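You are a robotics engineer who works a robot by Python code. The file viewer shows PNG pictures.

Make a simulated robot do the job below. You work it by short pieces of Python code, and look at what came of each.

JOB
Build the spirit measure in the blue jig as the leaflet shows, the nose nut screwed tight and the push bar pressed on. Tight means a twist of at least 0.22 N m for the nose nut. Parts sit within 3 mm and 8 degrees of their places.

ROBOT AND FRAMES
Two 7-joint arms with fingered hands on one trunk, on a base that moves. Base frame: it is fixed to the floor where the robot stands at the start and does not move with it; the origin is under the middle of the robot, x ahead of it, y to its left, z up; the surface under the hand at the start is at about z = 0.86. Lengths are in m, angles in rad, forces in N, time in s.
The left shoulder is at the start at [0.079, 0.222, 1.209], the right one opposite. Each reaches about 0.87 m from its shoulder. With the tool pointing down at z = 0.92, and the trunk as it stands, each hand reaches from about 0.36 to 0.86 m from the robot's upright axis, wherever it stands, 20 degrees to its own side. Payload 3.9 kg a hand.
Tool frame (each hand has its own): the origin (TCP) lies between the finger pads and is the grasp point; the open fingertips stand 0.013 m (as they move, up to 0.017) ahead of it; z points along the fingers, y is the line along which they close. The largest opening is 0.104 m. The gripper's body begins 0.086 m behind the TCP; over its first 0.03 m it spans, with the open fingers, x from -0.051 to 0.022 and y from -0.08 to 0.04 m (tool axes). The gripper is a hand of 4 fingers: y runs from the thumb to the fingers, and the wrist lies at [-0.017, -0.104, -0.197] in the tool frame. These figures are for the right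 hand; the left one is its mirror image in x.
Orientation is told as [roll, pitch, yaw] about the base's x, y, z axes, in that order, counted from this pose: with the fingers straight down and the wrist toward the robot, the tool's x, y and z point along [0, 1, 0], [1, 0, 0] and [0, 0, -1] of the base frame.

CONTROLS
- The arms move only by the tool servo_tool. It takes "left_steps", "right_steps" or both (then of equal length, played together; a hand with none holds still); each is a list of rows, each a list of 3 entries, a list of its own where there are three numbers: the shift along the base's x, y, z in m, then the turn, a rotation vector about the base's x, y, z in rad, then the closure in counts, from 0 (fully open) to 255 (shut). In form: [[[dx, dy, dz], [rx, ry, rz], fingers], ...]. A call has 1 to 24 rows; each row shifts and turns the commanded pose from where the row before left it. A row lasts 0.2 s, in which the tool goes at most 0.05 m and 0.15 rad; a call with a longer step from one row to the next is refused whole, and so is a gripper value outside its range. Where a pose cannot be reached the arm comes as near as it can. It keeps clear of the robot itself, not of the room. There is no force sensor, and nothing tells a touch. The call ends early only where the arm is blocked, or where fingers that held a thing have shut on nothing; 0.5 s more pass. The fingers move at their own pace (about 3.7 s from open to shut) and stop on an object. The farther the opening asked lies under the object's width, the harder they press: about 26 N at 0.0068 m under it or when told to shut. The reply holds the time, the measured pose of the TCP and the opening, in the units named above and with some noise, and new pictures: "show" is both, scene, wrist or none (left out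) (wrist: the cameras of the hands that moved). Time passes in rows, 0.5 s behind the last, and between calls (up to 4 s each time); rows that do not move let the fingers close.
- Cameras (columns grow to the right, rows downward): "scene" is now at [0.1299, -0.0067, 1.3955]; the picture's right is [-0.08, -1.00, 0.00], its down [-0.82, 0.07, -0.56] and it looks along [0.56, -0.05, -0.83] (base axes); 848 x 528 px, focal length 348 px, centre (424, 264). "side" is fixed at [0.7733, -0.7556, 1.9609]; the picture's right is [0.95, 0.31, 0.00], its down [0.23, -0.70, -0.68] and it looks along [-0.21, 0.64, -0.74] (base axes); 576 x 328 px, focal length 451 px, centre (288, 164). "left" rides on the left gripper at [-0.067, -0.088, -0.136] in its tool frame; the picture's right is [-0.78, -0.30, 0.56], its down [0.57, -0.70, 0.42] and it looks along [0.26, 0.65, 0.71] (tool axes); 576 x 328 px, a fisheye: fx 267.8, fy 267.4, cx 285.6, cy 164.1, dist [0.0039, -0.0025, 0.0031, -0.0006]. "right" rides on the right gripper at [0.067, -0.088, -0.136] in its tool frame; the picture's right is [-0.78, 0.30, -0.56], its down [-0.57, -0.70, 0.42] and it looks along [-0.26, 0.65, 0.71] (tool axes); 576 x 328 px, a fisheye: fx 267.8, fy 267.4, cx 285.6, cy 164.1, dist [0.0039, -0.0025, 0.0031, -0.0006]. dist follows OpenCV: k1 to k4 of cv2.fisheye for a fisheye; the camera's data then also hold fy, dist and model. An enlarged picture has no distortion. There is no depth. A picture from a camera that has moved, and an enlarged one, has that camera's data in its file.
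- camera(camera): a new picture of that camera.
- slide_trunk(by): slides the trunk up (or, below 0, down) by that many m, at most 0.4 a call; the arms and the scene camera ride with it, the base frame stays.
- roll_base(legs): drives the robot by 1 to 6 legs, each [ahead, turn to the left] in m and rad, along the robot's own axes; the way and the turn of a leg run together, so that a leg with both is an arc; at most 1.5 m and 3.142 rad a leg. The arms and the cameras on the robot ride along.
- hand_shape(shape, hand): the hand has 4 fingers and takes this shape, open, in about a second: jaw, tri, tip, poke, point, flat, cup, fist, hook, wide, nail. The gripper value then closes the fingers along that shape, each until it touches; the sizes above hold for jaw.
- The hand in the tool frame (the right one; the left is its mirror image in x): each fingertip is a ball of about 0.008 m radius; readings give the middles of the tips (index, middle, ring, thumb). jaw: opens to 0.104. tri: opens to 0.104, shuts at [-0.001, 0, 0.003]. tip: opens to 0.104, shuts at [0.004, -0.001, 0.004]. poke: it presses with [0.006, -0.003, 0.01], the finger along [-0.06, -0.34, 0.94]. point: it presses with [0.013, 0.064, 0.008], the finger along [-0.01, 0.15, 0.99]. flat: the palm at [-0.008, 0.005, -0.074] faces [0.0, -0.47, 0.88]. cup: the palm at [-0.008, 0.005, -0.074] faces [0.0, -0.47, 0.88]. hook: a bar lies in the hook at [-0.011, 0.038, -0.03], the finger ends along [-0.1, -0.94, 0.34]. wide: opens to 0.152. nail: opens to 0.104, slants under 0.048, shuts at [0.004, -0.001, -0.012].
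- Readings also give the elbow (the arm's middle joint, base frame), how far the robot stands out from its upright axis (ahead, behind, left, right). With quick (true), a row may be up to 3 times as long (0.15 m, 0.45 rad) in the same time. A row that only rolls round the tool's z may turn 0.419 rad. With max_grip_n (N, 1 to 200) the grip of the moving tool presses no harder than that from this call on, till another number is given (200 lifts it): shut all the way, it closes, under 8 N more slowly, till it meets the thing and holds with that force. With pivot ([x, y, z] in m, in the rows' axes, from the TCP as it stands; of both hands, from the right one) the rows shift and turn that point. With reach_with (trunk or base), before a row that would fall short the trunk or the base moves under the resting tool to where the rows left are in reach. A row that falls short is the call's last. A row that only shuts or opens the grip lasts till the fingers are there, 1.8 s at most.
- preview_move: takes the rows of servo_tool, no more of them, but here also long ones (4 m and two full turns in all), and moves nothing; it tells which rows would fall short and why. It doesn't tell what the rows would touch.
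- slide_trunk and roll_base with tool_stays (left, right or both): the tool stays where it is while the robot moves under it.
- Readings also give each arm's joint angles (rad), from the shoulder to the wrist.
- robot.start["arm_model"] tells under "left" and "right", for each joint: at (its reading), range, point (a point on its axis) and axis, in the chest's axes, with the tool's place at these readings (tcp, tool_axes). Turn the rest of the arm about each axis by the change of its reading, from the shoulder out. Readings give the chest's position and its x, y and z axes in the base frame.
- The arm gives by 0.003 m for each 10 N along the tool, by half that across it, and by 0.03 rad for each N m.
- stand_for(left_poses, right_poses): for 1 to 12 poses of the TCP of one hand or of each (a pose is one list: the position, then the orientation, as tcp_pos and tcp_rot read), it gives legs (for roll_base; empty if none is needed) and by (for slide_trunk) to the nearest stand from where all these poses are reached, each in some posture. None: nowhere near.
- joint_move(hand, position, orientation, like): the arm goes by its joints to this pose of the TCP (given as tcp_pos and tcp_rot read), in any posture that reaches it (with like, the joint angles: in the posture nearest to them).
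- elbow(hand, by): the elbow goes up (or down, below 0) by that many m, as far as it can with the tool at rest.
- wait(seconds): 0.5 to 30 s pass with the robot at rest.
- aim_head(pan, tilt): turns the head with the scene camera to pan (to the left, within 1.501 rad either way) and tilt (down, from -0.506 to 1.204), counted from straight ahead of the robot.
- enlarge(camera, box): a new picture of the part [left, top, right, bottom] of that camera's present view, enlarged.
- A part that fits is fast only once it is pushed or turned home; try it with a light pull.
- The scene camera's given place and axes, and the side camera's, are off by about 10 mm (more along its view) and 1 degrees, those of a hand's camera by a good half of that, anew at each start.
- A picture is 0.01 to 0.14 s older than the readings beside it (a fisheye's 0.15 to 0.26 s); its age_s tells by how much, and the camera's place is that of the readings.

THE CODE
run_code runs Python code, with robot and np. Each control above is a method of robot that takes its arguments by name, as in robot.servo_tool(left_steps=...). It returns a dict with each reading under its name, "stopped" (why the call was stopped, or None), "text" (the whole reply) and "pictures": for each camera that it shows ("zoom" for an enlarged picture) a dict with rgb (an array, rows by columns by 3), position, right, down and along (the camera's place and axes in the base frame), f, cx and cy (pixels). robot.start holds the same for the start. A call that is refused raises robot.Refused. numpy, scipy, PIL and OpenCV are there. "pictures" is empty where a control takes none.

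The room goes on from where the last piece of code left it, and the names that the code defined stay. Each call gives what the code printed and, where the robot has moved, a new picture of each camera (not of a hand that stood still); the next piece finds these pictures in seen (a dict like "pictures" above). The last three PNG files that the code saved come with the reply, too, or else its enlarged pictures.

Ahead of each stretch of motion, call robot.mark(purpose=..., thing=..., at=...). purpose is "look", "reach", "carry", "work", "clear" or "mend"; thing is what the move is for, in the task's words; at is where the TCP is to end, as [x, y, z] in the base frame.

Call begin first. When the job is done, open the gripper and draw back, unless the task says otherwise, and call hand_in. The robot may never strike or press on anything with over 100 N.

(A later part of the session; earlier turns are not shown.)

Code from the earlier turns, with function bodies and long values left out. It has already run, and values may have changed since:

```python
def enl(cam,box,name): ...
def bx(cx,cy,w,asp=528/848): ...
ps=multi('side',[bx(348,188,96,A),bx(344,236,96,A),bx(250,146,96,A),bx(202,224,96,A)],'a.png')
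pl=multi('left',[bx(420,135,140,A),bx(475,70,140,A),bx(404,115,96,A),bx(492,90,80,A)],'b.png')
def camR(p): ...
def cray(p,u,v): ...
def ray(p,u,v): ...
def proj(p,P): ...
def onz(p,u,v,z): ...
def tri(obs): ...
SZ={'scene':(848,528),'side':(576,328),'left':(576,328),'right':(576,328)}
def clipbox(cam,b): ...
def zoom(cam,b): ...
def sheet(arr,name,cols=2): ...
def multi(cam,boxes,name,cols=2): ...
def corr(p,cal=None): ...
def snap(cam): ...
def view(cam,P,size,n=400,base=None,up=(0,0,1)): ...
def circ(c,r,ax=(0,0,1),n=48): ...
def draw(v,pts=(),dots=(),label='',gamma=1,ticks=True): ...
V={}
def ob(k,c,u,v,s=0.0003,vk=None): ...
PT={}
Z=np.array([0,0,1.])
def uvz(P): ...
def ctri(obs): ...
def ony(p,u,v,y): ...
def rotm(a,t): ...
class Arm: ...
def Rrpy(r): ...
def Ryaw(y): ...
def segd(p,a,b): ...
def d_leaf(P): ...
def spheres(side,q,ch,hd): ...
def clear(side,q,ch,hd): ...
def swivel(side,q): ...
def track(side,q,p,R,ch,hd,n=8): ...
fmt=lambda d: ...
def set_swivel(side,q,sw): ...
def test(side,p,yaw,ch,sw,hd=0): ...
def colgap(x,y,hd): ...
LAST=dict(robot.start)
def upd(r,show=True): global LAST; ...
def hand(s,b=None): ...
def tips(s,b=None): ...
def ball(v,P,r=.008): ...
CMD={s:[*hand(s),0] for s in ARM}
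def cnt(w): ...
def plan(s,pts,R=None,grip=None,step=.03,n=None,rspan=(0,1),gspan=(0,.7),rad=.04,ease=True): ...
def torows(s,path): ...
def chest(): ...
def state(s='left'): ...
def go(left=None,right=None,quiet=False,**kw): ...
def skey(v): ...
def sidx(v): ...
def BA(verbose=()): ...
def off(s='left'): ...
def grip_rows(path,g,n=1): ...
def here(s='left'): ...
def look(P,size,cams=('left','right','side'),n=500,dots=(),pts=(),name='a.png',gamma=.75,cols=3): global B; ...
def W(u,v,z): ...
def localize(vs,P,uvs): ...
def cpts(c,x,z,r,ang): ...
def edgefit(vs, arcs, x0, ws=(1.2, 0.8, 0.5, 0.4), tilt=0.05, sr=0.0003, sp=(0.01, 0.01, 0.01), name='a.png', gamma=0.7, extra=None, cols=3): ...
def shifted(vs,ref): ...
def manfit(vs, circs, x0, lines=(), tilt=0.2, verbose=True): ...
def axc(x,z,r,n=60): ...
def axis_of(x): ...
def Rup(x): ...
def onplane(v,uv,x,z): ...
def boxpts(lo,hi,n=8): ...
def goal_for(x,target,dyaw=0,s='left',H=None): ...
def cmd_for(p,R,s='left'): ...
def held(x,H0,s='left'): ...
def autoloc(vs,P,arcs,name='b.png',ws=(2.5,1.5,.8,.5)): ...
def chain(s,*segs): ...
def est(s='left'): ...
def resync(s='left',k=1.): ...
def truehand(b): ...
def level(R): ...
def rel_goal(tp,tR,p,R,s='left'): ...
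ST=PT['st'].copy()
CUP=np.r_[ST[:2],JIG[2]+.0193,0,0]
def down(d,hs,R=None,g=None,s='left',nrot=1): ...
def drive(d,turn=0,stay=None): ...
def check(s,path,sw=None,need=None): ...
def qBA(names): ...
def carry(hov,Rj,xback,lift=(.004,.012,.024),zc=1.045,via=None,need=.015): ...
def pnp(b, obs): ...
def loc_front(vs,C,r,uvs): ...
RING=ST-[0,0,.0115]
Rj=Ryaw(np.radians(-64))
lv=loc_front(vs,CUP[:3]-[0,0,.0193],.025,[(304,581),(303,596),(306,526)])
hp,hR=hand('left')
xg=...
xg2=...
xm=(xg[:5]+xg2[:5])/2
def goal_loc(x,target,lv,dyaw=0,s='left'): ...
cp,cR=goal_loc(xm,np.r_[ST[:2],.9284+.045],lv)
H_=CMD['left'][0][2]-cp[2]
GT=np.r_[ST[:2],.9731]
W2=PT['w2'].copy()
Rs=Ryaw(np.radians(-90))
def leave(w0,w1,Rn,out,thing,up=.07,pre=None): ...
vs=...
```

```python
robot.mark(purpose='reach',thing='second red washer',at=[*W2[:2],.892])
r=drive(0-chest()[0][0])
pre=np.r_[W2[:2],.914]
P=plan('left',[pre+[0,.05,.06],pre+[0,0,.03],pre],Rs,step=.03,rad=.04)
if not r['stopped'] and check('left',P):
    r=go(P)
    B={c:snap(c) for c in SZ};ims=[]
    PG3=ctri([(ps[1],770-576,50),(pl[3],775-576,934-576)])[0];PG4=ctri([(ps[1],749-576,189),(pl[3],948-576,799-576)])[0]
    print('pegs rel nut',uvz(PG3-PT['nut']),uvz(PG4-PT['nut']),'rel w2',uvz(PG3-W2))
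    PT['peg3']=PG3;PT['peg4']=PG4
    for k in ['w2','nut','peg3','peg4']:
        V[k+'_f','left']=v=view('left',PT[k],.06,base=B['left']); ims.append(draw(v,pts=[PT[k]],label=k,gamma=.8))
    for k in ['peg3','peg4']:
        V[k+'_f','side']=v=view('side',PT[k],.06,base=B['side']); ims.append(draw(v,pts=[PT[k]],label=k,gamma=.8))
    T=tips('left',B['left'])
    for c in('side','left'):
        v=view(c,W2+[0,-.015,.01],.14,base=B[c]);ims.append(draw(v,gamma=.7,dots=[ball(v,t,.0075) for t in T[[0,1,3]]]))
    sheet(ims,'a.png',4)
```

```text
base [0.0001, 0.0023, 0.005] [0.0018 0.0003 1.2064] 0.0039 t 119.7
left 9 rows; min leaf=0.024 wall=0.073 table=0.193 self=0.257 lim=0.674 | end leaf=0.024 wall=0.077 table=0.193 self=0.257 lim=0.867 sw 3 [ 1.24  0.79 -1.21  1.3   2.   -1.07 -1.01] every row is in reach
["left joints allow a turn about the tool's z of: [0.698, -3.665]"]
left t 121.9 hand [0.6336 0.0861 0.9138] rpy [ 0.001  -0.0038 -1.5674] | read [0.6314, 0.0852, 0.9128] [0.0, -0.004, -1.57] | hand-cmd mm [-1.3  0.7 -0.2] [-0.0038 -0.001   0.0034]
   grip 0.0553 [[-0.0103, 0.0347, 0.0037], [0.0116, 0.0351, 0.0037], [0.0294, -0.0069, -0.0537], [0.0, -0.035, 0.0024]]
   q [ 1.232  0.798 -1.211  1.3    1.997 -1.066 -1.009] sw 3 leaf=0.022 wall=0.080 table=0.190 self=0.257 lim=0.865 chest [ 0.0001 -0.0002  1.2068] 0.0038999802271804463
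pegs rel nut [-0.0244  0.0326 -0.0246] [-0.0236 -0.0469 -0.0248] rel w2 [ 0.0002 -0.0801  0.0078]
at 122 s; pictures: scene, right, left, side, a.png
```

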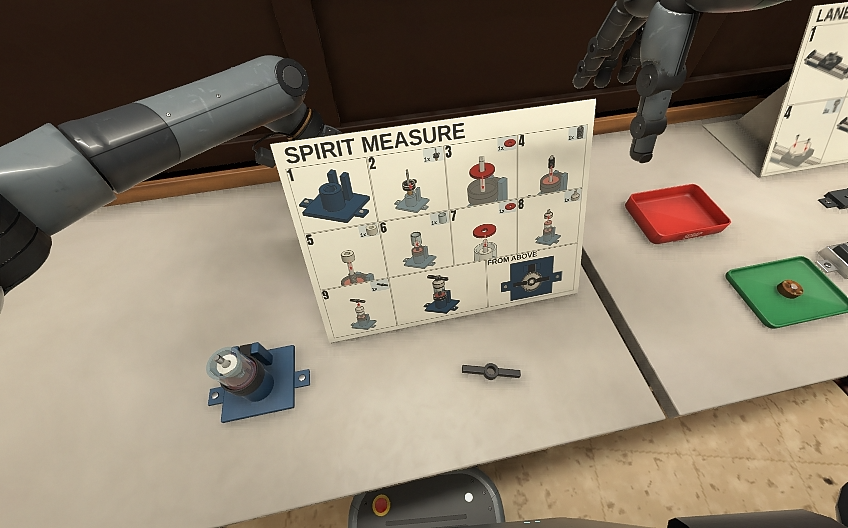

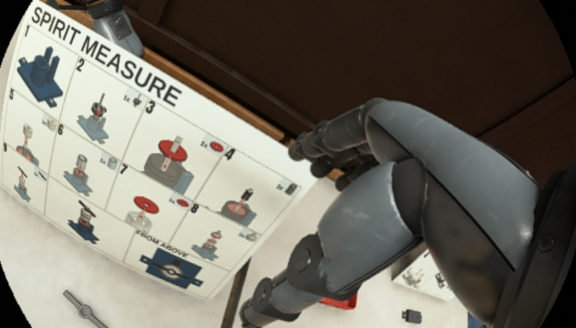

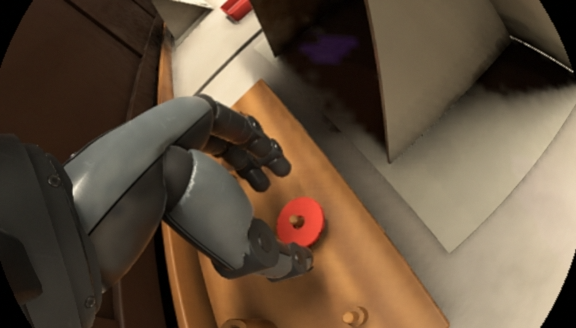

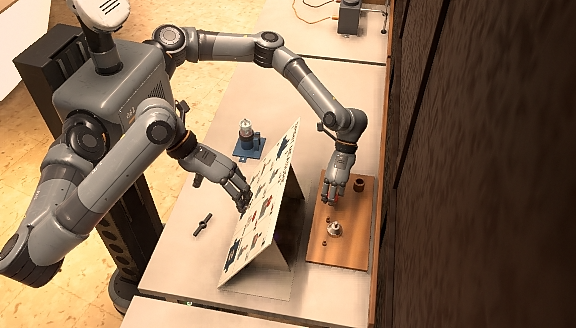

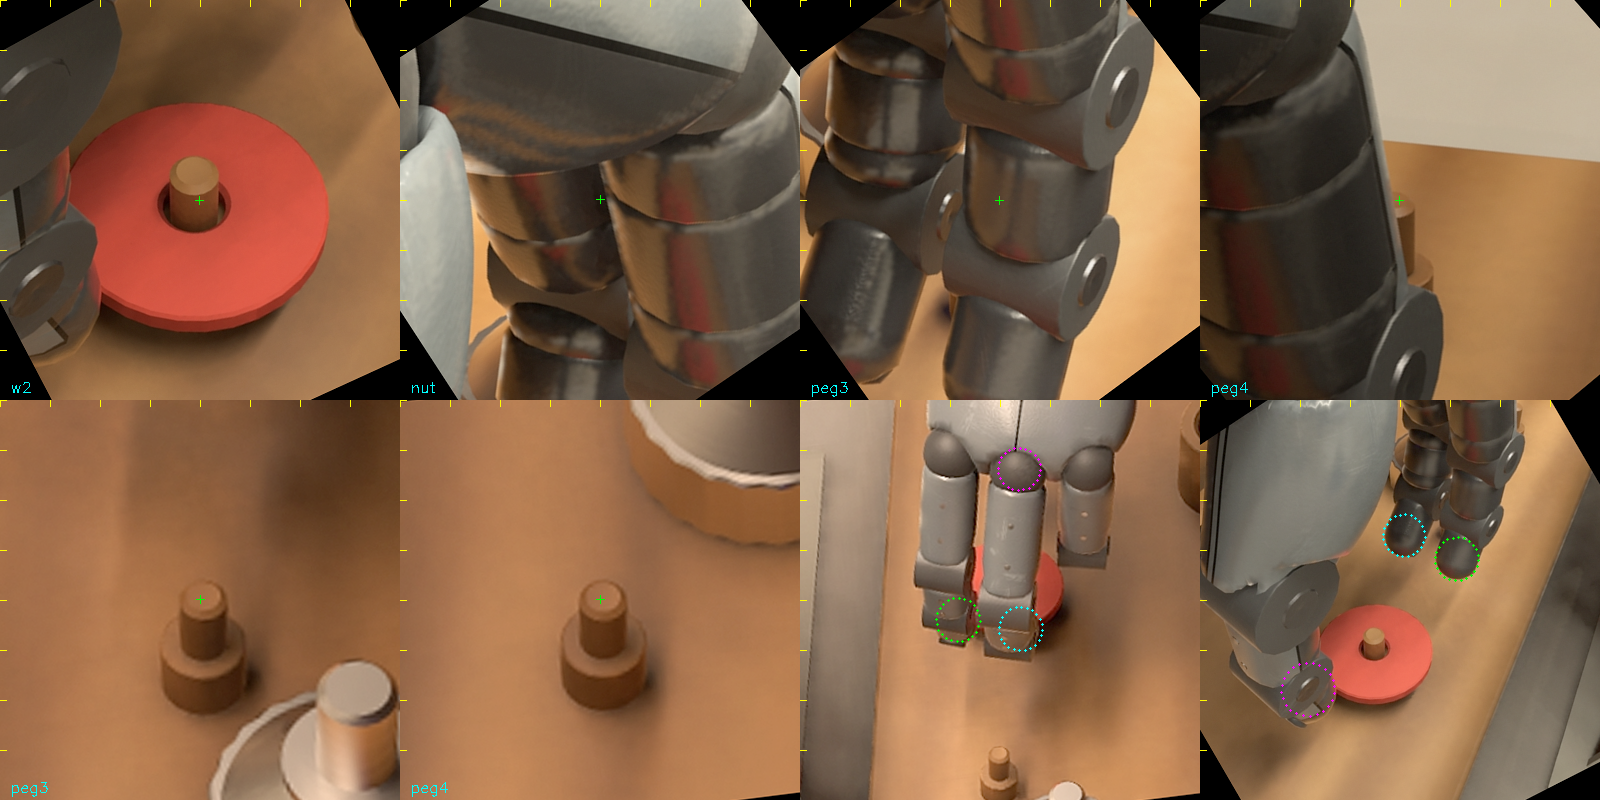

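```python
v=V['w2_f','left'];hp,hR=hand('left')
tp,tR=pnp(B['left'],[(W2,v,194,203.5),(PT['peg2'],v,194.5,171)])
xw=edgefit([v],[(-.0004,.02,{0:[(95,255)]}),(-.0028,.02,{0:[(-45,80)]})],W2-(tp-hp),tilt=.002,sr=1e-5,name=None,ws=(1,.6,.4))
a=tR.T@(W2-tp);b=hR.T@(xw[:3]-hp)+[.0011,.0014,.0024];print(a,b)
if np.linalg.norm(a-b)<.002:
    w=tp+tR@((a+b)/2);R1=level(tR)
    cp,cR=rel_goal(tp,tR,w-[0,0,.002]-R1@[.0007,0,.0033],R1)
    r=go(grip_rows(plan('left',[cp],cR,n=4),255),max_grip_n=8)
    vs=look(W2+[0,0,.005],.09,cams=('left','side'),n=600,dots=[circ(W2,.02)])
```

```text
pnp [-0.   0.1 -0.  -0.4 -0.9  0.4] cost 1.0
fit [0.6341 0.088  0.8924] tilt [-0.0001  0.0002] r [20. 20.] sd [0.18 0.27 0.44 1.97 1.97] inliers 54 / 58
[ 0.0017 -0.0002  0.0242] [ 0.0015 -0.0006  0.0238]
["left joints allow a turn about the tool's z of: [0.698, -3.665]"]
left t 124.8 hand [0.6349 0.0847 0.891 ] rpy [ 0.0016  0.0034 -1.5662] | read [0.6339, 0.0845, 0.889] [0.002, 0.005, -1.569] | hand-cmd mm [-0.9 -1.  -0.3] [-0.0004 -0.0026  0.0046]
   grip 0.0333 [[-0.009, 0.0222, 0.0047], [0.0116, 0.0217, 0.0035], [0.03, -0.0066, -0.0606], [-0.0005, -0.0261, 0.0017]]
   q [ 1.206  0.763 -1.216  1.26   1.974 -1.052 -1.035] sw 2 leaf=0.020 wall=0.078 table=0.169 self=0.255 lim=0.888 chest [ 0.0003 -0.0005  1.2068] 0.003799981709491802
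at 125 s; pictures: scene, left, side, a.png
```

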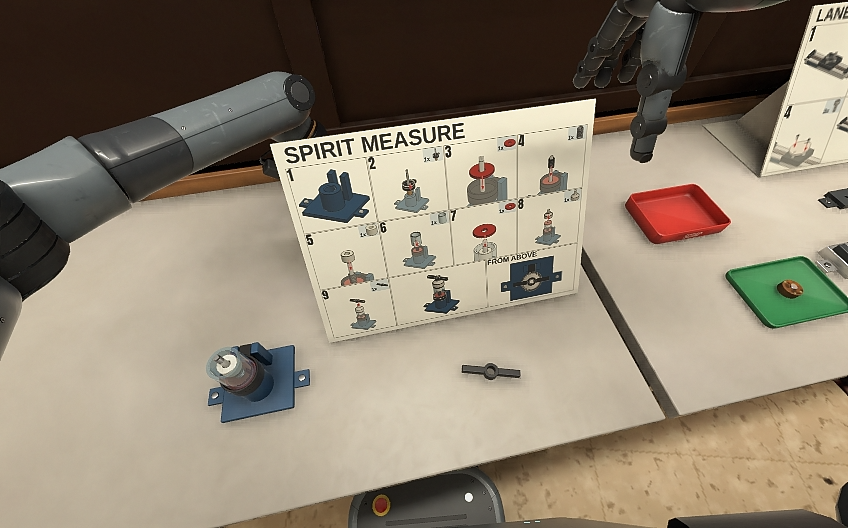

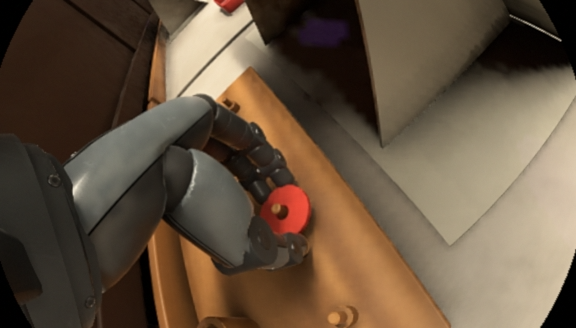

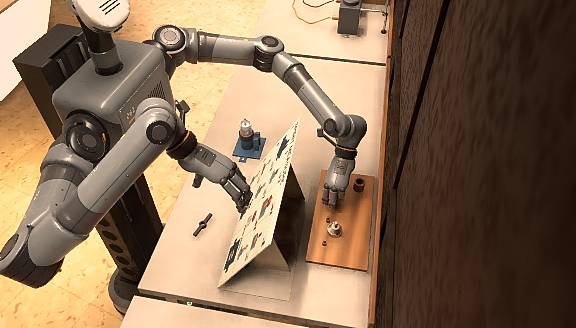

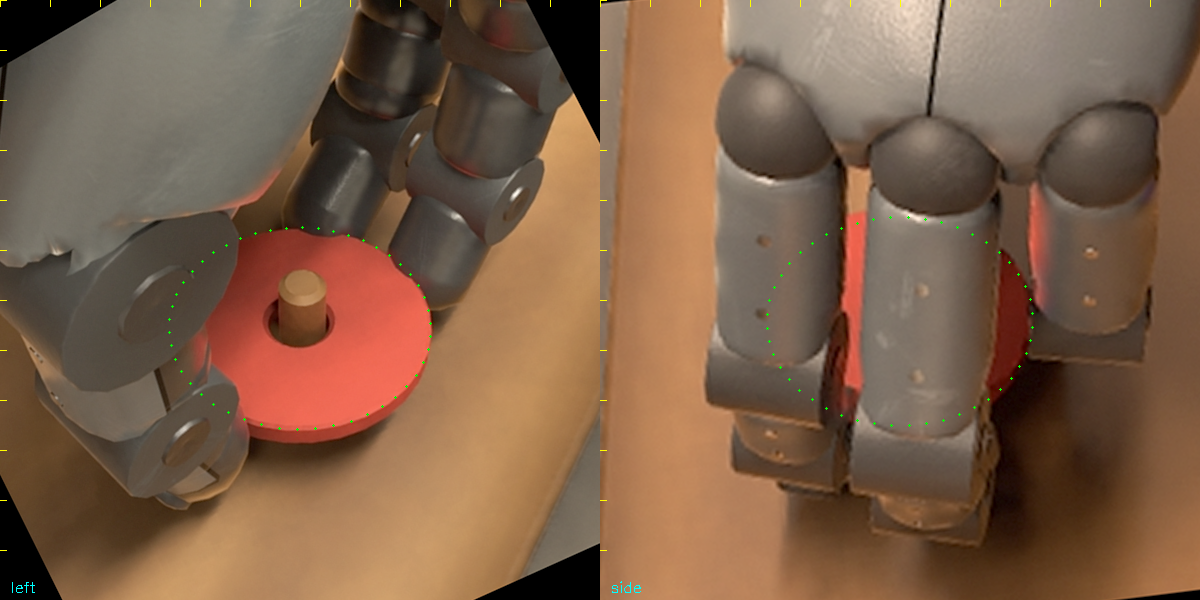

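```python
def drive(d,turn=0,stay=None):
    c0,h0=chest()
    r=upd(robot.roll_base(legs=[[float(d),float(turn)]],**({'tool_stays':stay} if stay else {})),False); c1,h1=chest()
    if r['stopped']: print('STOPPED',r['text'])
    D=rotm(Z,h1-h0);sc=[snap('scene')['position'] for i in range(2)];print('scene',r['pictures']['scene']['position'],sc)
    for s in ('right','left'):
        if s!=stay: CMD[s][1]=D@CMD[s][1]
        p,R=hand(s);CMD[s][0]=np.r_[p[:2],(p[2]+CMD[s][0][2])/2]
    print('base',LAST['robot x, y, heading'],c1,round(h1,4),'t',LAST['time']); return r
resync(k=.7)
hov=ST+[0,0,.012]-Rj@[.001,-.001,0]
p0=CMD['left'][0].copy()
robot.mark(purpose='carry',thing='second red washer, onto the glass',at=[*ST[:2],.979])
if carry(hov,Rj,-.15,zc=1.035,lift=(.005,.013,.024),via=[np.r_[p0[:2],.95],W(.635,.205,1.025)]):
    vs=look(ST+[0,0,-.003],.085,cams=('scene','side','left'),n=600,pts=[ST],gamma=.65)
```

```text
left 15 rows; min leaf=0.021 wall=0.078 table=0.175 self=0.187 lim=0.255 | end leaf=0.038 wall=0.253 table=0.314 self=0.187 lim=0.255 sw 18 [ 1.1   1.84 -1.07  2.26  2.15 -0.84 -0.58] every row is in reach
["left joints allow a turn about the tool's z of: [2.967, -0.524]"]
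left t 128.3 hand [0.4661 0.2478 1.0359] rpy [ 0.      0.0001 -1.1183] | read [0.4655, 0.2485, 1.0343] [-0.001, -0.001, -1.117] | hand-cmd mm [-0.3 -0.7  0.9] [ 0.0001  0.     -0.0013]
   grip 0.0333 [[-0.009, 0.0222, 0.0047], [0.0116, 0.0217, 0.0035], [0.0298, -0.0049, -0.0647], [-0.0005, -0.0261, 0.0017]]
   q [ 1.105  1.848 -1.079  2.264  2.152 -0.829 -0.583] sw 18 leaf=0.037 wall=0.255 table=0.312 self=0.186 lim=0.249 chest [ 0.0006 -0.0004  1.2066] 0.003799981709491802
scene [-0.0212 -0.0066  1.3959] [array([-0.0212, -0.0066,  1.3959]), array([-0.0212, -0.0066,  1.3959])]
base [-0.1483, 0.0006, 0.001] [-0.1505 -0.0016  1.207 ] 0.0029 t 130.1
left 4 rows; min leaf=0.093 wall=0.406 table=0.283 self=0.174 lim=0.177 | end leaf=0.093 wall=0.417 table=0.283 self=0.174 lim=0.177 sw 18 [ 1.06  1.82 -1.12  2.34  2.03 -0.74 -0.5 ] every row is in reach
["left joints allow a turn about the tool's z of: [3.142, -0.349]"]
left t 131.3 hand [0.3047 0.227  1.0043] rpy [-0.0007 -0.0009 -1.1208] | read [0.304, 0.2267, 1.0023] [-0.002, -0.002, -1.121] | hand-cmd mm [0.6 0.6 0.3] [-0.0012  0.0003 -0.0038]
   grip 0.0333 [[-0.009, 0.0222, 0.0047], [0.0116, 0.0217, 0.0035], [0.0298, -0.0049, -0.0647], [-0.0005, -0.0261, 0.0017]]
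   q [ 1.052  1.822 -1.112  2.34   2.028 -0.735 -0.501] sw 18 leaf=0.093 wall=0.417 table=0.282 self=0.173 lim=0.173 chest [-0.1484 -0.0007  1.2082] 0.002699993439028698
at 131 s; pictures: scene, right, left, side, a.png
```

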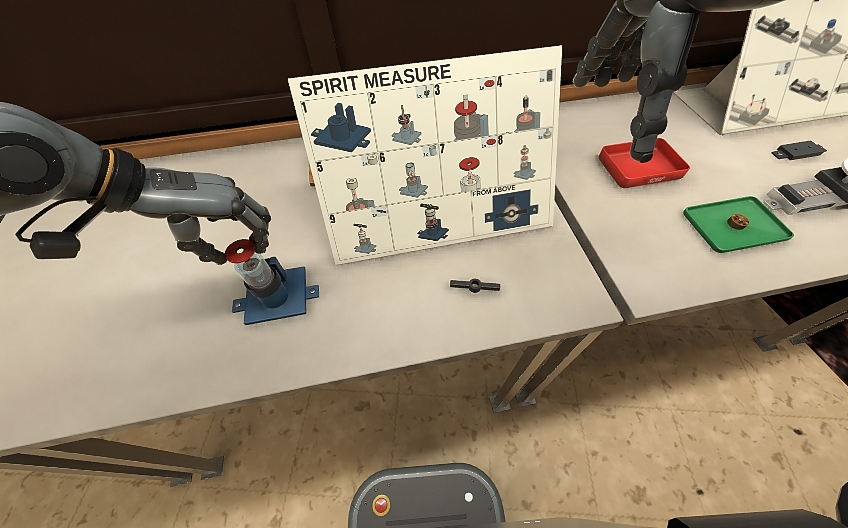

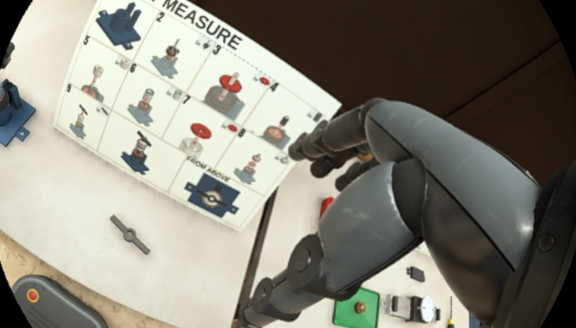

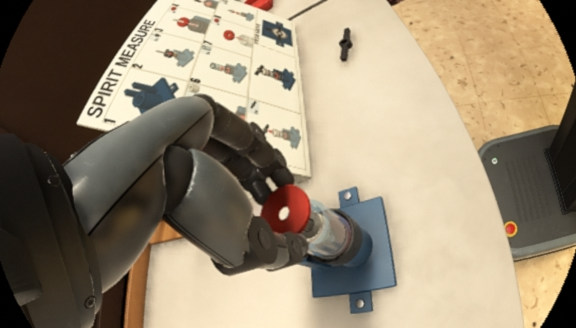

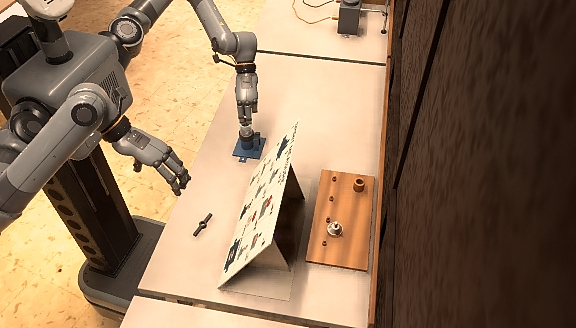

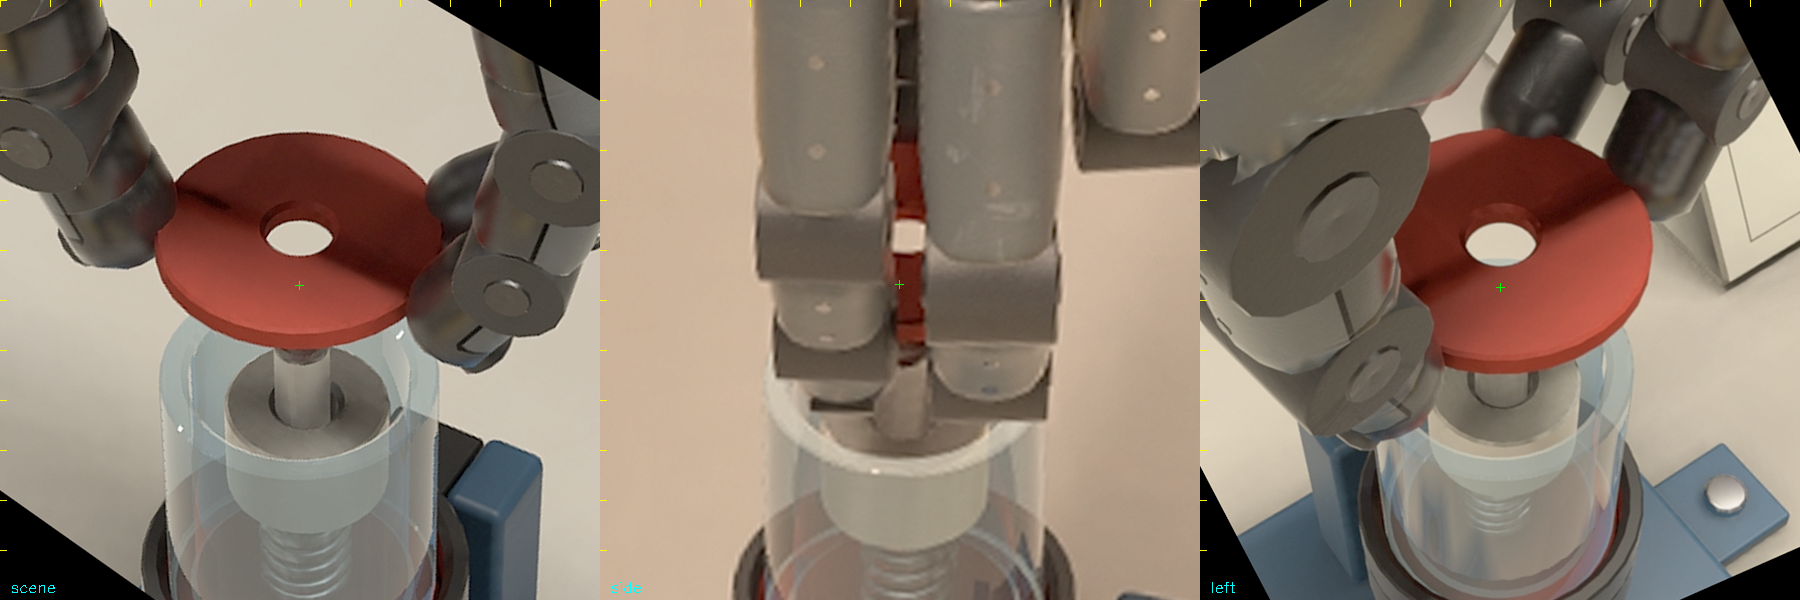

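```python
r=go(down([.0001,-.0003],[.003,.006,.009,.012,.016,.020,.0235,.0255]))
vs=look(ST+[0,0,-.015],.085,cams=('scene','side','left'),n=500,gamma=.65,dots=[circ(GT+[0,0,.0042],.02)])
xn=None
NV=[V['nut','side'],V['nut','left'],V['nut_d','left'],V['nut_e','left']]
nv=view('side',PT['nut']-[0,0,.022],.075,n=700,base=B['side'])
sheet([draw(nv,gamma=.8,dots=[circ(np.r_[PT['nut'][:2],.8768],.0215),circ(np.r_[PT['nut'][:2],.8908],.0215),circ(np.r_[PT['nut'][:2],.9065],.011),circ(PT['nut'],.005,n=16)])],'b.png')
```

```text
["left joints allow a turn about the tool's z of: [3.142, -0.349]"]
left t 133.2 hand [0.3056 0.2264 0.9793] rpy [ 0.0001 -0.0004 -1.1206] | read [0.3049, 0.2272, 0.9781] [-0.002, -0.002, -1.121] | hand-cmd mm [1.5 0.2 0.8] [-0.0003 -0.0003 -0.0036]
   grip 0.0333 [[-0.009, 0.0222, 0.0047], [0.0116, 0.0217, 0.0035], [0.0298, -0.0049, -0.0647], [-0.0005, -0.0261, 0.0017]]
   q [ 1.009  1.789 -1.141  2.334  1.962 -0.688 -0.497] sw 19 leaf=0.082 wall=0.417 table=0.257 self=0.174 lim=0.179 chest [-0.1487 -0.0006  1.2082] 0.0027999926827010873
at 133 s; pictures: scene, left, side, a.png, b.png
```

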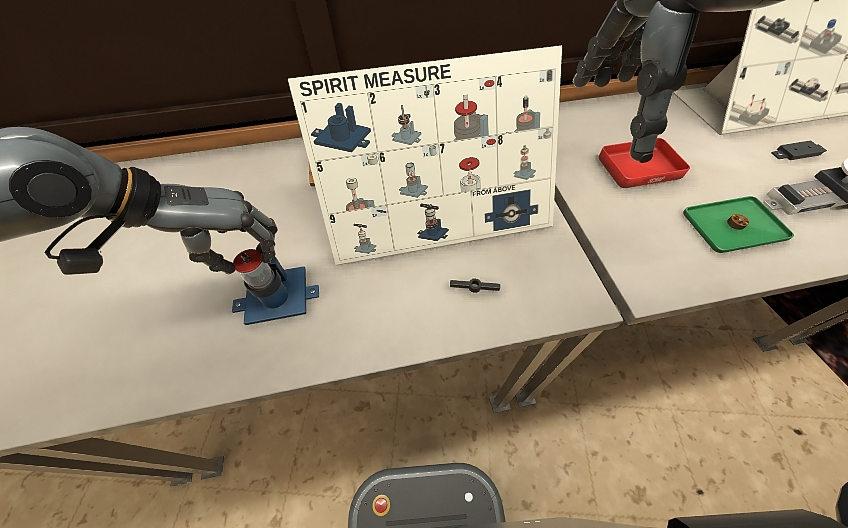

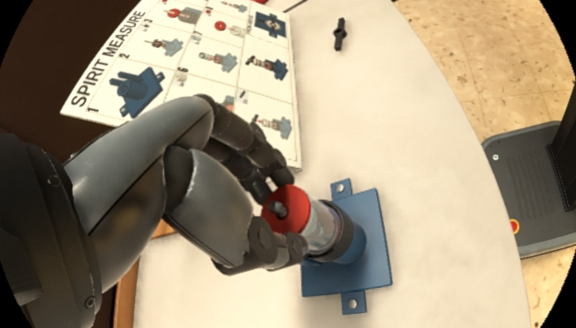

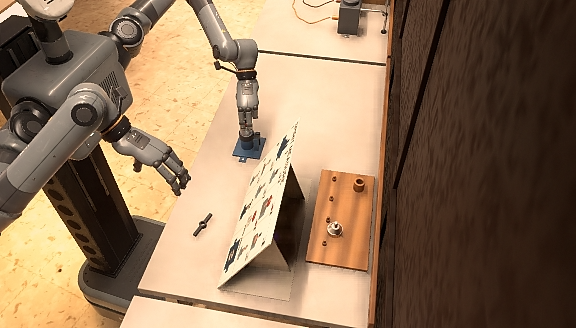

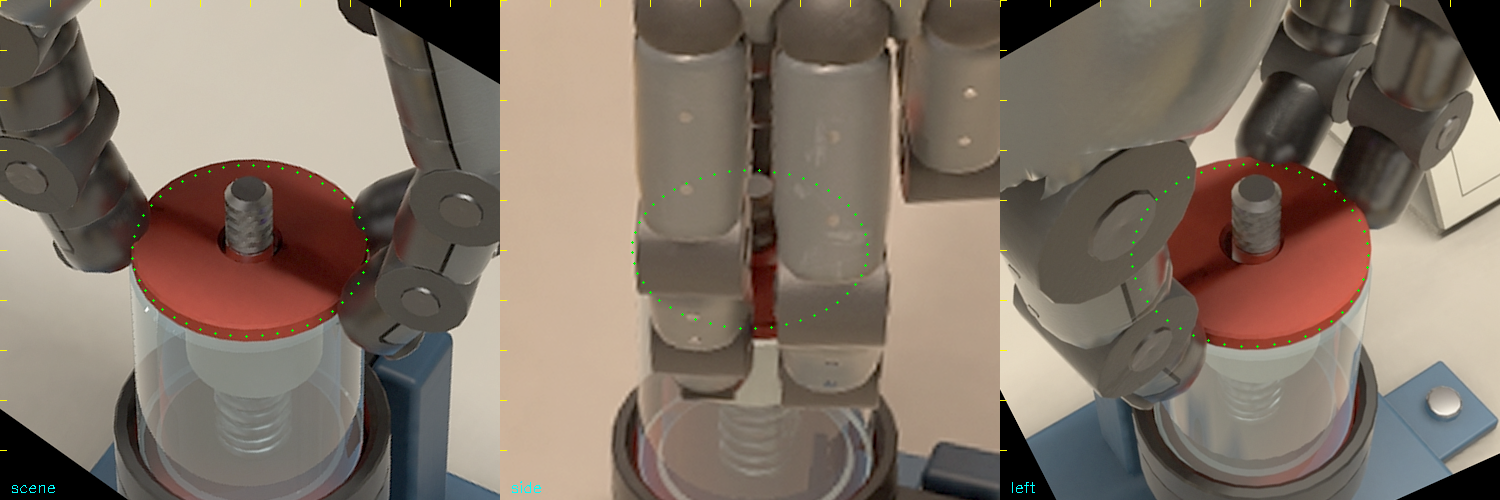

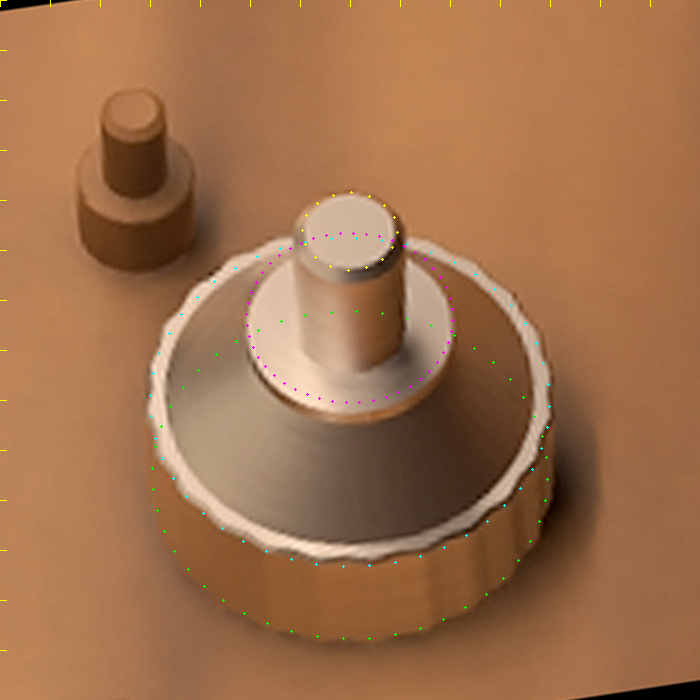

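```python
resync(k=.6)
NT=PT['nut'].copy();Rs=Ryaw(np.radians(-80))
if leave(.052,.052,Rs,[.39,.25,1.035],'second red washer',up=.055):
    vs=look(CUP[:3]+[0,0,.035],.08,cams=('scene','side','left'),n=600,gamma=.7,dots=[circ(GT+[0,0,.0042],.02),circ(RING,.004,n=16)],pts=[ST])
for X in(-.2,-.25,-.3):
    q=np.array(LAST['left_joint angles']);ch=np.array([X,0,1.208]);o=[]
    for y in list(range(-80,111,10))+list(range(100,-221,-10)):
        q,ok=track('left',q,np.r_[ST[:2],1.0],Ryaw(np.radians(y)),ch,0,n=2);c=clear('left',q,ch,0);o.append((y,ok,round(swivel('left',q)),round(c['lim'],2),round(c['leaf'],3),round(c['self'],2),np.round(q,2)))
    print(X)
    for a in o[19::3]: print('  ',*a)
```

```text
left 6 rows; min leaf=0.060 wall=0.318 table=0.257 self=0.173 lim=0.174 | end leaf=0.060 wall=0.318 table=0.307 self=0.254 lim=0.658 sw 9 [ 1.15  1.51 -1.05  1.84  2.2  -1.13 -0.91] every row is in reach
["left joints allow a turn about the tool's z of: [2.443, -3.316]"]
-0.2
   110 False 13 0.0 0.076 0.23 [ 1.49  1.09 -1.48  1.99  1.63 -2.    3.  ]
   80 True 14 0.14 0.12 0.19 [ 1.49  1.21 -1.54  2.21  1.32 -1.87  2.68]
   50 True 14 0.13 0.14 0.16 [ 1.47  1.38 -1.6   2.38  1.01 -1.62  2.23]
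   20 True 15 0.05 0.12 0.14 [ 1.42  1.59 -1.64  2.47  0.81 -1.24  1.76]
   -10 True 17 0.07 0.101 0.15 [ 1.41  1.74 -1.66  2.45  0.88 -0.81  1.18]
   -40 True 19 0.17 0.091 0.18 [ 1.49  1.75 -1.67  2.34  1.48 -0.59  0.25]
   -70 True 21 0.42 0.093 0.21 [ 1.5   1.64 -1.57  2.1   2.17 -0.78 -0.72]
   -100 True 20 0.47 0.107 0.25 [ 1.46  1.47 -1.48  1.85  2.39 -1.14 -1.29]
   -130 True 19 0.46 0.126 0.27 [ 1.46  1.29 -1.44  1.66  2.4  -1.48 -1.69]
   -160 True 17 0.26 0.099 0.26 [ 1.48  1.14 -1.43  1.58  2.3  -1.75 -2.05]
   -190 True 16 0.08 0.076 0.25 [ 1.5   1.05 -1.44  1.62  2.14 -1.92 -2.41]
   -220 True 15 0.01 0.084 0.24 [ 1.51  1.04 -1.47  1.77  1.91 -2.   -2.79]
-0.25
   110 True 12 0.0 0.079 0.24 [ 1.48  0.98 -1.47  1.76  1.56 -2.01  2.98]
   80 True 13 0.16 0.12 0.23 [ 1.49  1.11 -1.53  2.    1.28 -1.85  2.57]
   50 True 14 0.32 0.14 0.19 [ 1.47  1.28 -1.58  2.19  1.02 -1.58  2.15]
   20 True 15 0.23 0.12 0.18 [ 1.43  1.47 -1.61  2.28  0.86 -1.21  1.69]
   -10 True 16 0.24 0.101 0.18 [ 1.42  1.6  -1.63  2.27  0.97 -0.8   1.11]
   -40 True 19 0.36 0.091 0.21 [ 1.49  1.61 -1.64  2.15  1.57 -0.6   0.18]
   -70 True 19 0.62 0.093 0.25 [ 1.44  1.49 -1.49  1.89  2.19 -0.84 -0.76]
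   -100 True 17 0.5 0.107 0.28 [ 1.4   1.31 -1.38  1.61  2.36 -1.23 -1.31]
   -130 True 15 0.41 0.126 0.28 [ 1.41  1.12 -1.35  1.4   2.34 -1.59 -1.73]
   -160 True 14 0.14 0.099 0.27 [ 1.45  0.97 -1.36  1.29  2.22 -1.87 -2.12]
   -190 False 14 0.0 0.076 0.26 [ 1.48  0.89 -1.41  1.34  2.06 -2.01 -2.52]
   -220 True 17 0.0 0.084 0.25 [ 1.55  0.91 -1.52  1.52  1.87 -2.01 -2.93]
-0.3
   110 False 10 0.0 0.079 0.25 [ 1.48  0.85 -1.46  1.5   1.48 -2.01  2.83]
   80 True 12 0.19 0.12 0.24 [ 1.49  1.   -1.52  1.78  1.25 -1.82  2.46]
   50 True 13 0.46 0.14 0.23 [ 1.47  1.18 -1.57  1.99  1.03 -1.54  2.06]
   20 True 14 0.42 0.12 0.21 [ 1.44  1.35 -1.59  2.09  0.91 -1.17  1.62]
   -10 True 16 0.43 0.101 0.22 [ 1.43  1.46 -1.6   2.08  1.05 -0.79  1.03]
   -40 True 19 0.57 0.091 0.24 [ 1.47  1.46 -1.58  1.94  1.67 -0.64  0.08]
   -70 True 16 0.68 0.093 0.28 [ 1.38  1.34 -1.39  1.66  2.18 -0.93 -0.81]
   -100 True 13 0.56 0.107 0.28 [ 1.36  1.13 -1.29  1.34  2.3  -1.35 -1.35]
   -130 True 12 0.28 0.126 0.28 [ 1.4   0.91 -1.27  1.05  2.25 -1.73 -1.8 ]
   -160 True 12 0.01 0.099 0.27 [ 1.46  0.73 -1.3   0.88  2.1  -1.99 -2.26]
   -190 False 28 0.0 0.076 0.26 [ 1.6   0.67 -1.62  0.92  2.11 -2.01 -2.75]
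   -220 False 18 0.0 0.09 0.25 [ 1.56  0.74 -1.54  1.2   1.81 -2.01 -3.  ]
at 136 s; pictures: scene, left, side, a.png
```

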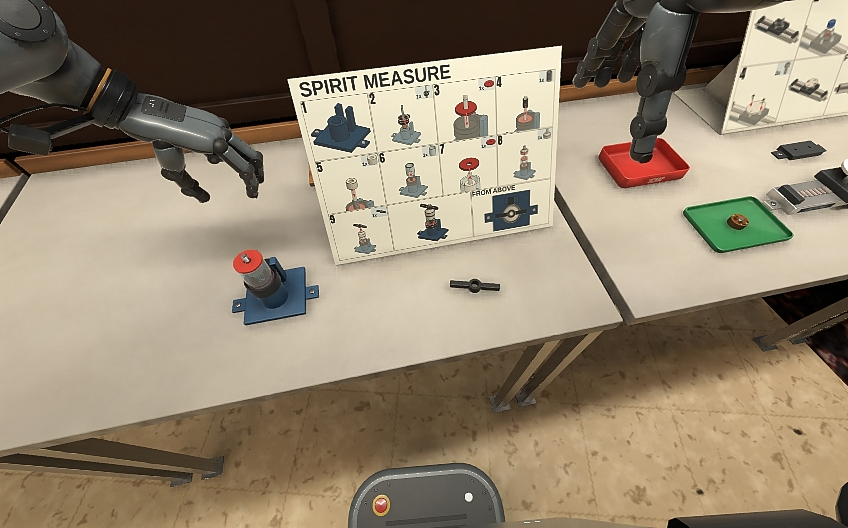

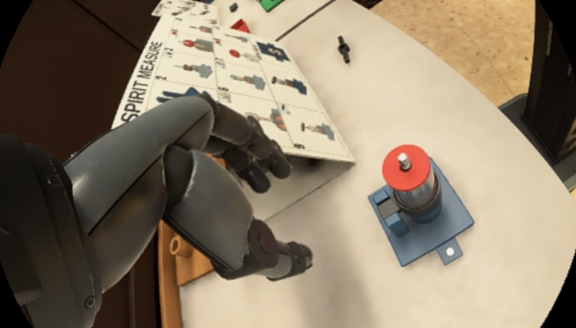

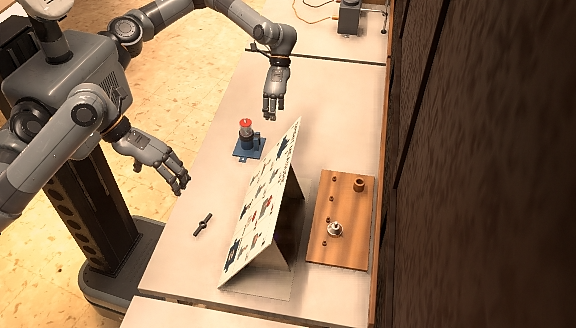

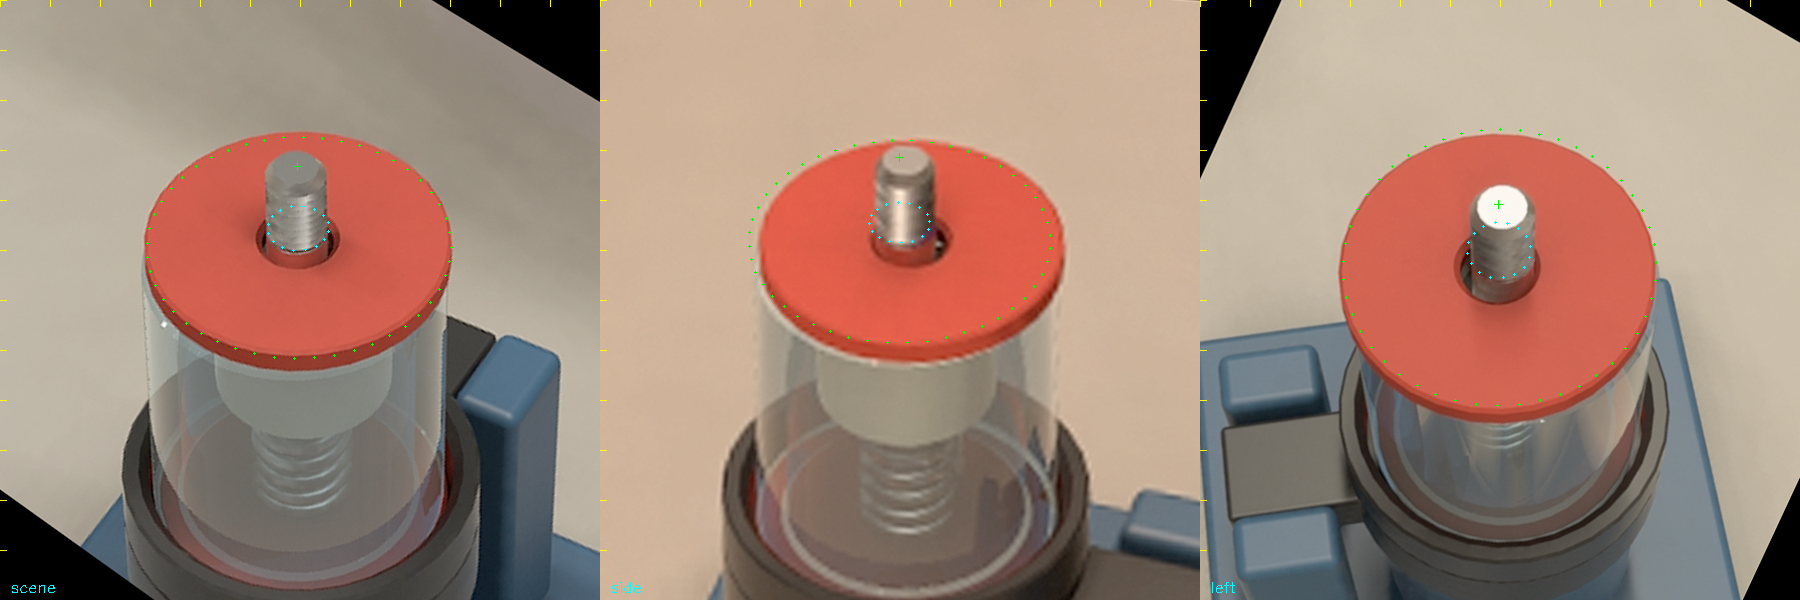

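```python
VW=vs
robot.mark(purpose='reach',thing='nose nut',at=[*NT[:2],.8905])
r=drive(.14-chest()[0][0])
pre=np.r_[NT[:2],.915]-Rs@[.0008,.0005,0]
P=plan('left',[pre+[.02,.11,.075],pre+[0.003,0,.045],pre],Rs,step=.03,rad=.025)
if not r['stopped'] and check('left',P,need=.012):
    r=go(P)
    B={c:snap(c) for c in SZ};ims=[]
    for k in ['nut','peg3','peg4','peg2']:
        V[k+'_g','left']=v=view('left',PT[k],.06,base=B['left']); ims.append(draw(v,pts=[PT[k]],label=k,gamma=.8))
    sheet(ims,'b.png',4)
    T=tips('left',B['left'])
    vs=[view(c,NT+[0,-.01,-.015],.14,base=B[c],n=600) for c in('side','right','left')]
    sheet([draw(v,gamma=.7,dots=[ball(v,t,.0075) for t in T[[0,1,3]]]+[circ(np.r_[NT[:2],.8913],.0215)]) for v in vs],'a.png',3)
```

```text
scene [ 0.2649 -0.0055  1.3965] [array([ 0.2649, -0.0055,  1.3965]), array([ 0.2649, -0.0055,  1.3965])]
base [0.1373, -0.0021, 0.002] [0.1361 0.001  1.2076] 0.0044 t 137.8
left 12 rows; min leaf=0.026 wall=0.036 table=0.194 self=0.223 lim=0.613 | end leaf=0.026 wall=0.071 table=0.194 self=0.223 lim=0.681 sw 3 [ 1.26  0.86 -1.37  1.83  1.57 -0.75 -0.24] every row is in reach
["left joints allow a turn about the tool's z of: [2.793, -2.967]"]
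left t 140.7 hand [ 0.6743 -0.0244  0.9153] rpy [ 0.0009 -0.0041 -1.3917] | read [0.6734, -0.0244, 0.9139] [-0.001, -0.007, -1.394] | hand-cmd mm [ 2.2 -1.2  0.3] [-0.0038 -0.0016  0.0045]
   grip 0.0514 [[-0.0097, 0.0328, 0.004], [0.0109, 0.0342, 0.004], [0.0298, -0.007, -0.0551], [0.0002, -0.0348, 0.0036]]
   q [ 1.244  0.859 -1.358  1.838  1.557 -0.752 -0.236] sw 3 leaf=0.027 wall=0.070 table=0.193 self=0.222 lim=0.675 chest [0.1381 0.0003 1.2074] 0.004399971605663162
at 141 s; pictures: scene, right, left, side, b.png, a.png
```

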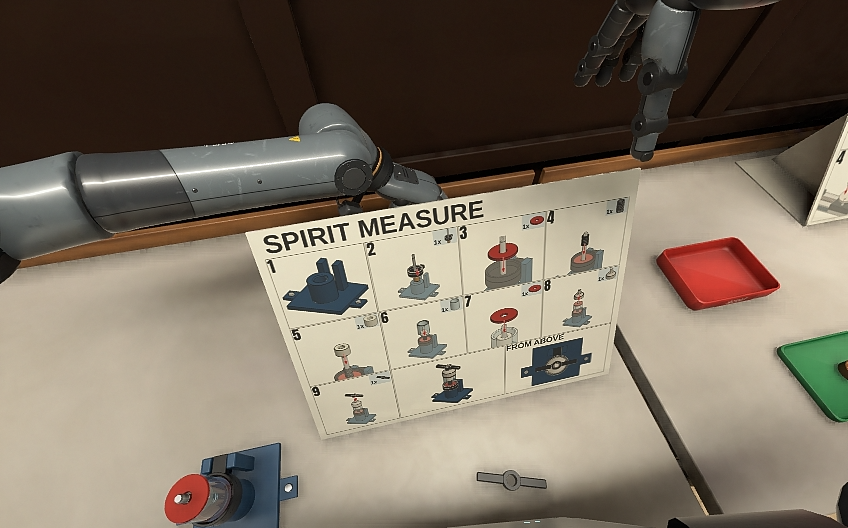

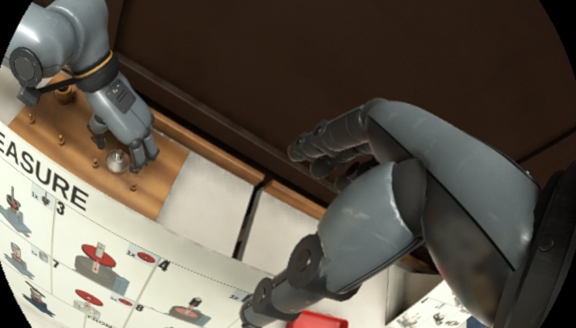

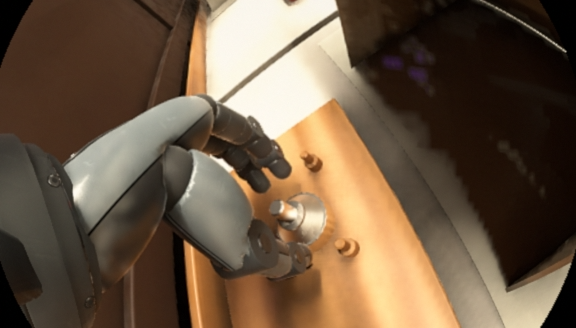

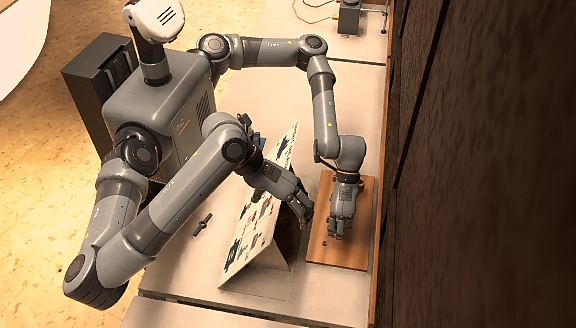

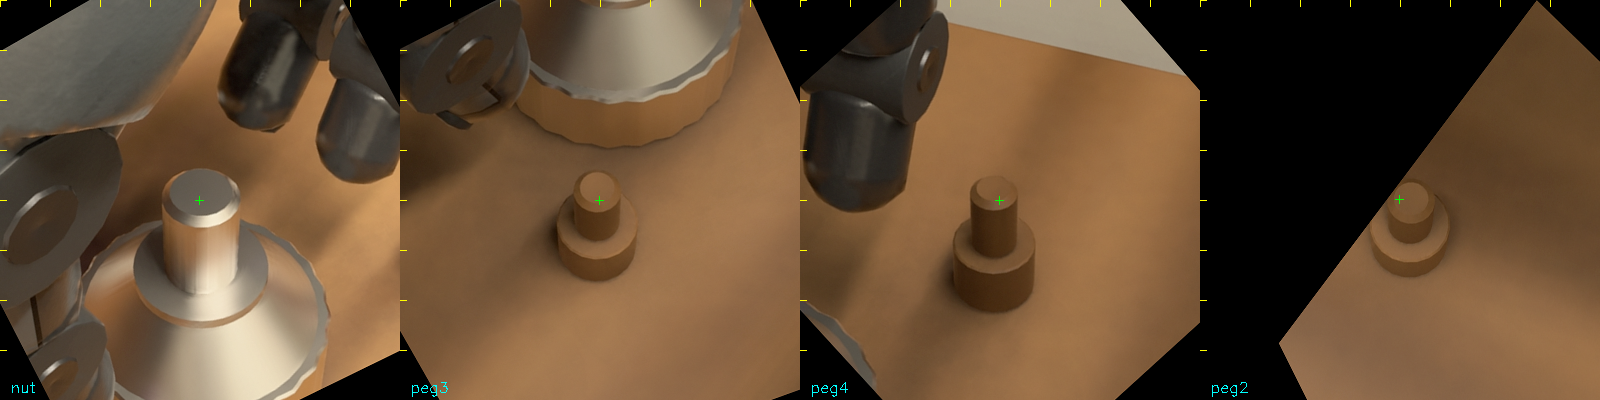

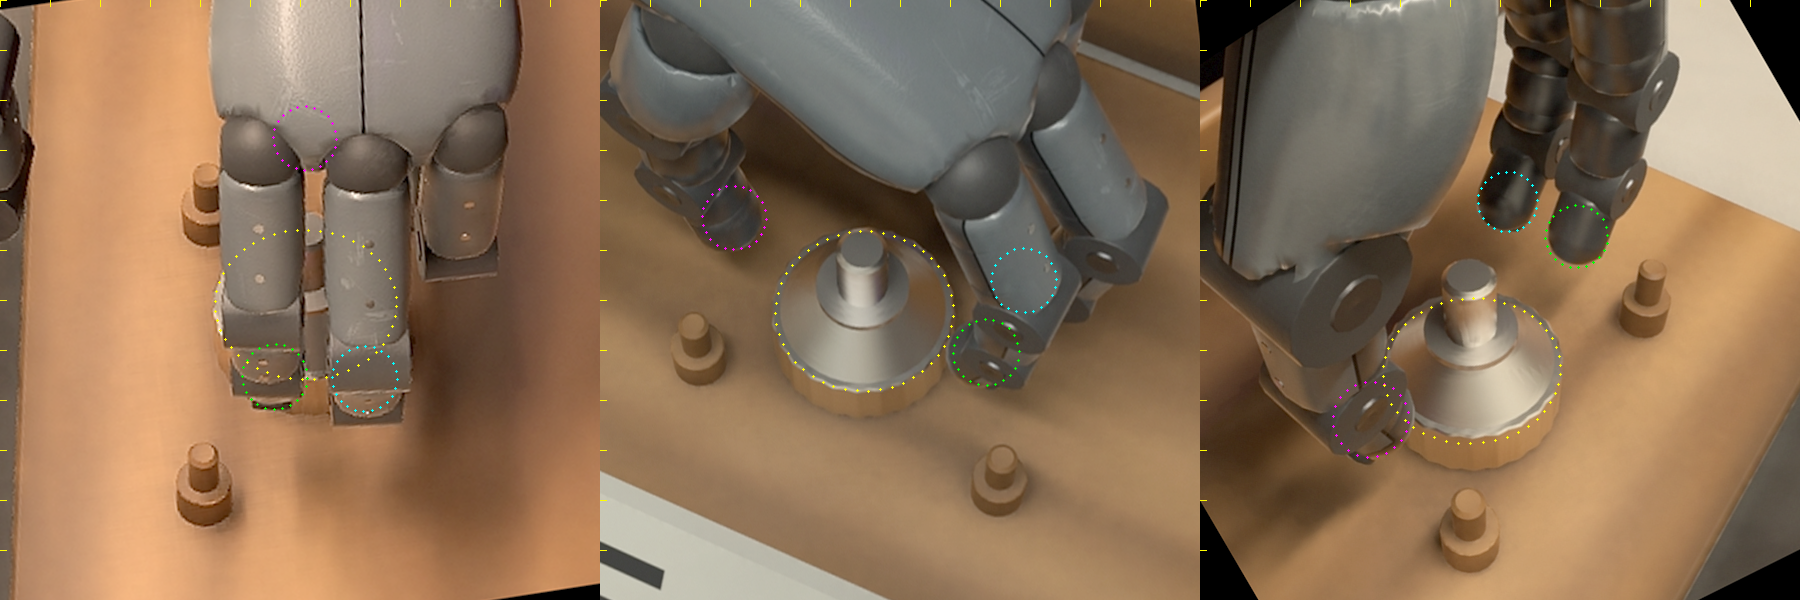

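```python
PT['peg3']=onz(corr(V['peg3_f','side']),204,196,PT['peg2'][2]);PT['peg4']=onz(corr(V['peg4_f','side']),203,195,PT['peg2'][2])
tp,tR=pnp(B['left'],[(PT[k],V[k+'_g','left'],u,w) for k,u,w in[('nut',201,192),('peg2',211,199),('peg3',197.5,189),('peg4',193.5,190)]])
print('nut',tR.T@(NT-tp),'peg4',tR.T@(PT['peg4']-tp));R1=level(tR)
cp,cR=rel_goal(tp,tR,np.r_[NT[:2],.890]-R1@[.0008,0,0],R1)
r=go(grip_rows(plan('left',[cp],cR,n=5),255),max_grip_n=13)
vs=look(NT+[0,0,-.025],.09,cams=('left','right','side'),n=600,dots=[circ(np.r_[NT[:2],.8913],.0215),circ(NT,.005,n=16)])
```

```text
pnp [ 0.3  0.  -0.3 -1.   1.2 -0. ] cost 1.6
nut [-0.0004  0.0003 -0.0071] peg4 [-0.0262  0.0453  0.0171]
["left joints allow a turn about the tool's z of: [2.793, -2.967]"]
left t 143.5 hand [ 0.6738 -0.0238  0.8905] rpy [ 0.0003 -0.005  -1.3926] | read [0.673, -0.0245, 0.8897] [-0.001, -0.007, -1.394] | hand-cmd mm [ 2.7 -0.1  0.7] [-0.0084 -0.0028  0.0036]
   grip 0.0346 [[-0.009, 0.0252, 0.0038], [0.0103, 0.0244, 0.0039], [0.0305, -0.0074, -0.0591], [0.0007, -0.0284, 0.0029]]
   q [ 1.222  0.834 -1.398  1.81   1.527 -0.709 -0.246] sw 3 leaf=0.023 wall=0.071 table=0.166 self=0.221 lim=0.703 chest [0.1384 0.0001 1.2069] 0.00429997349796068
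at 143 s; pictures: scene, left, side, a.png
```

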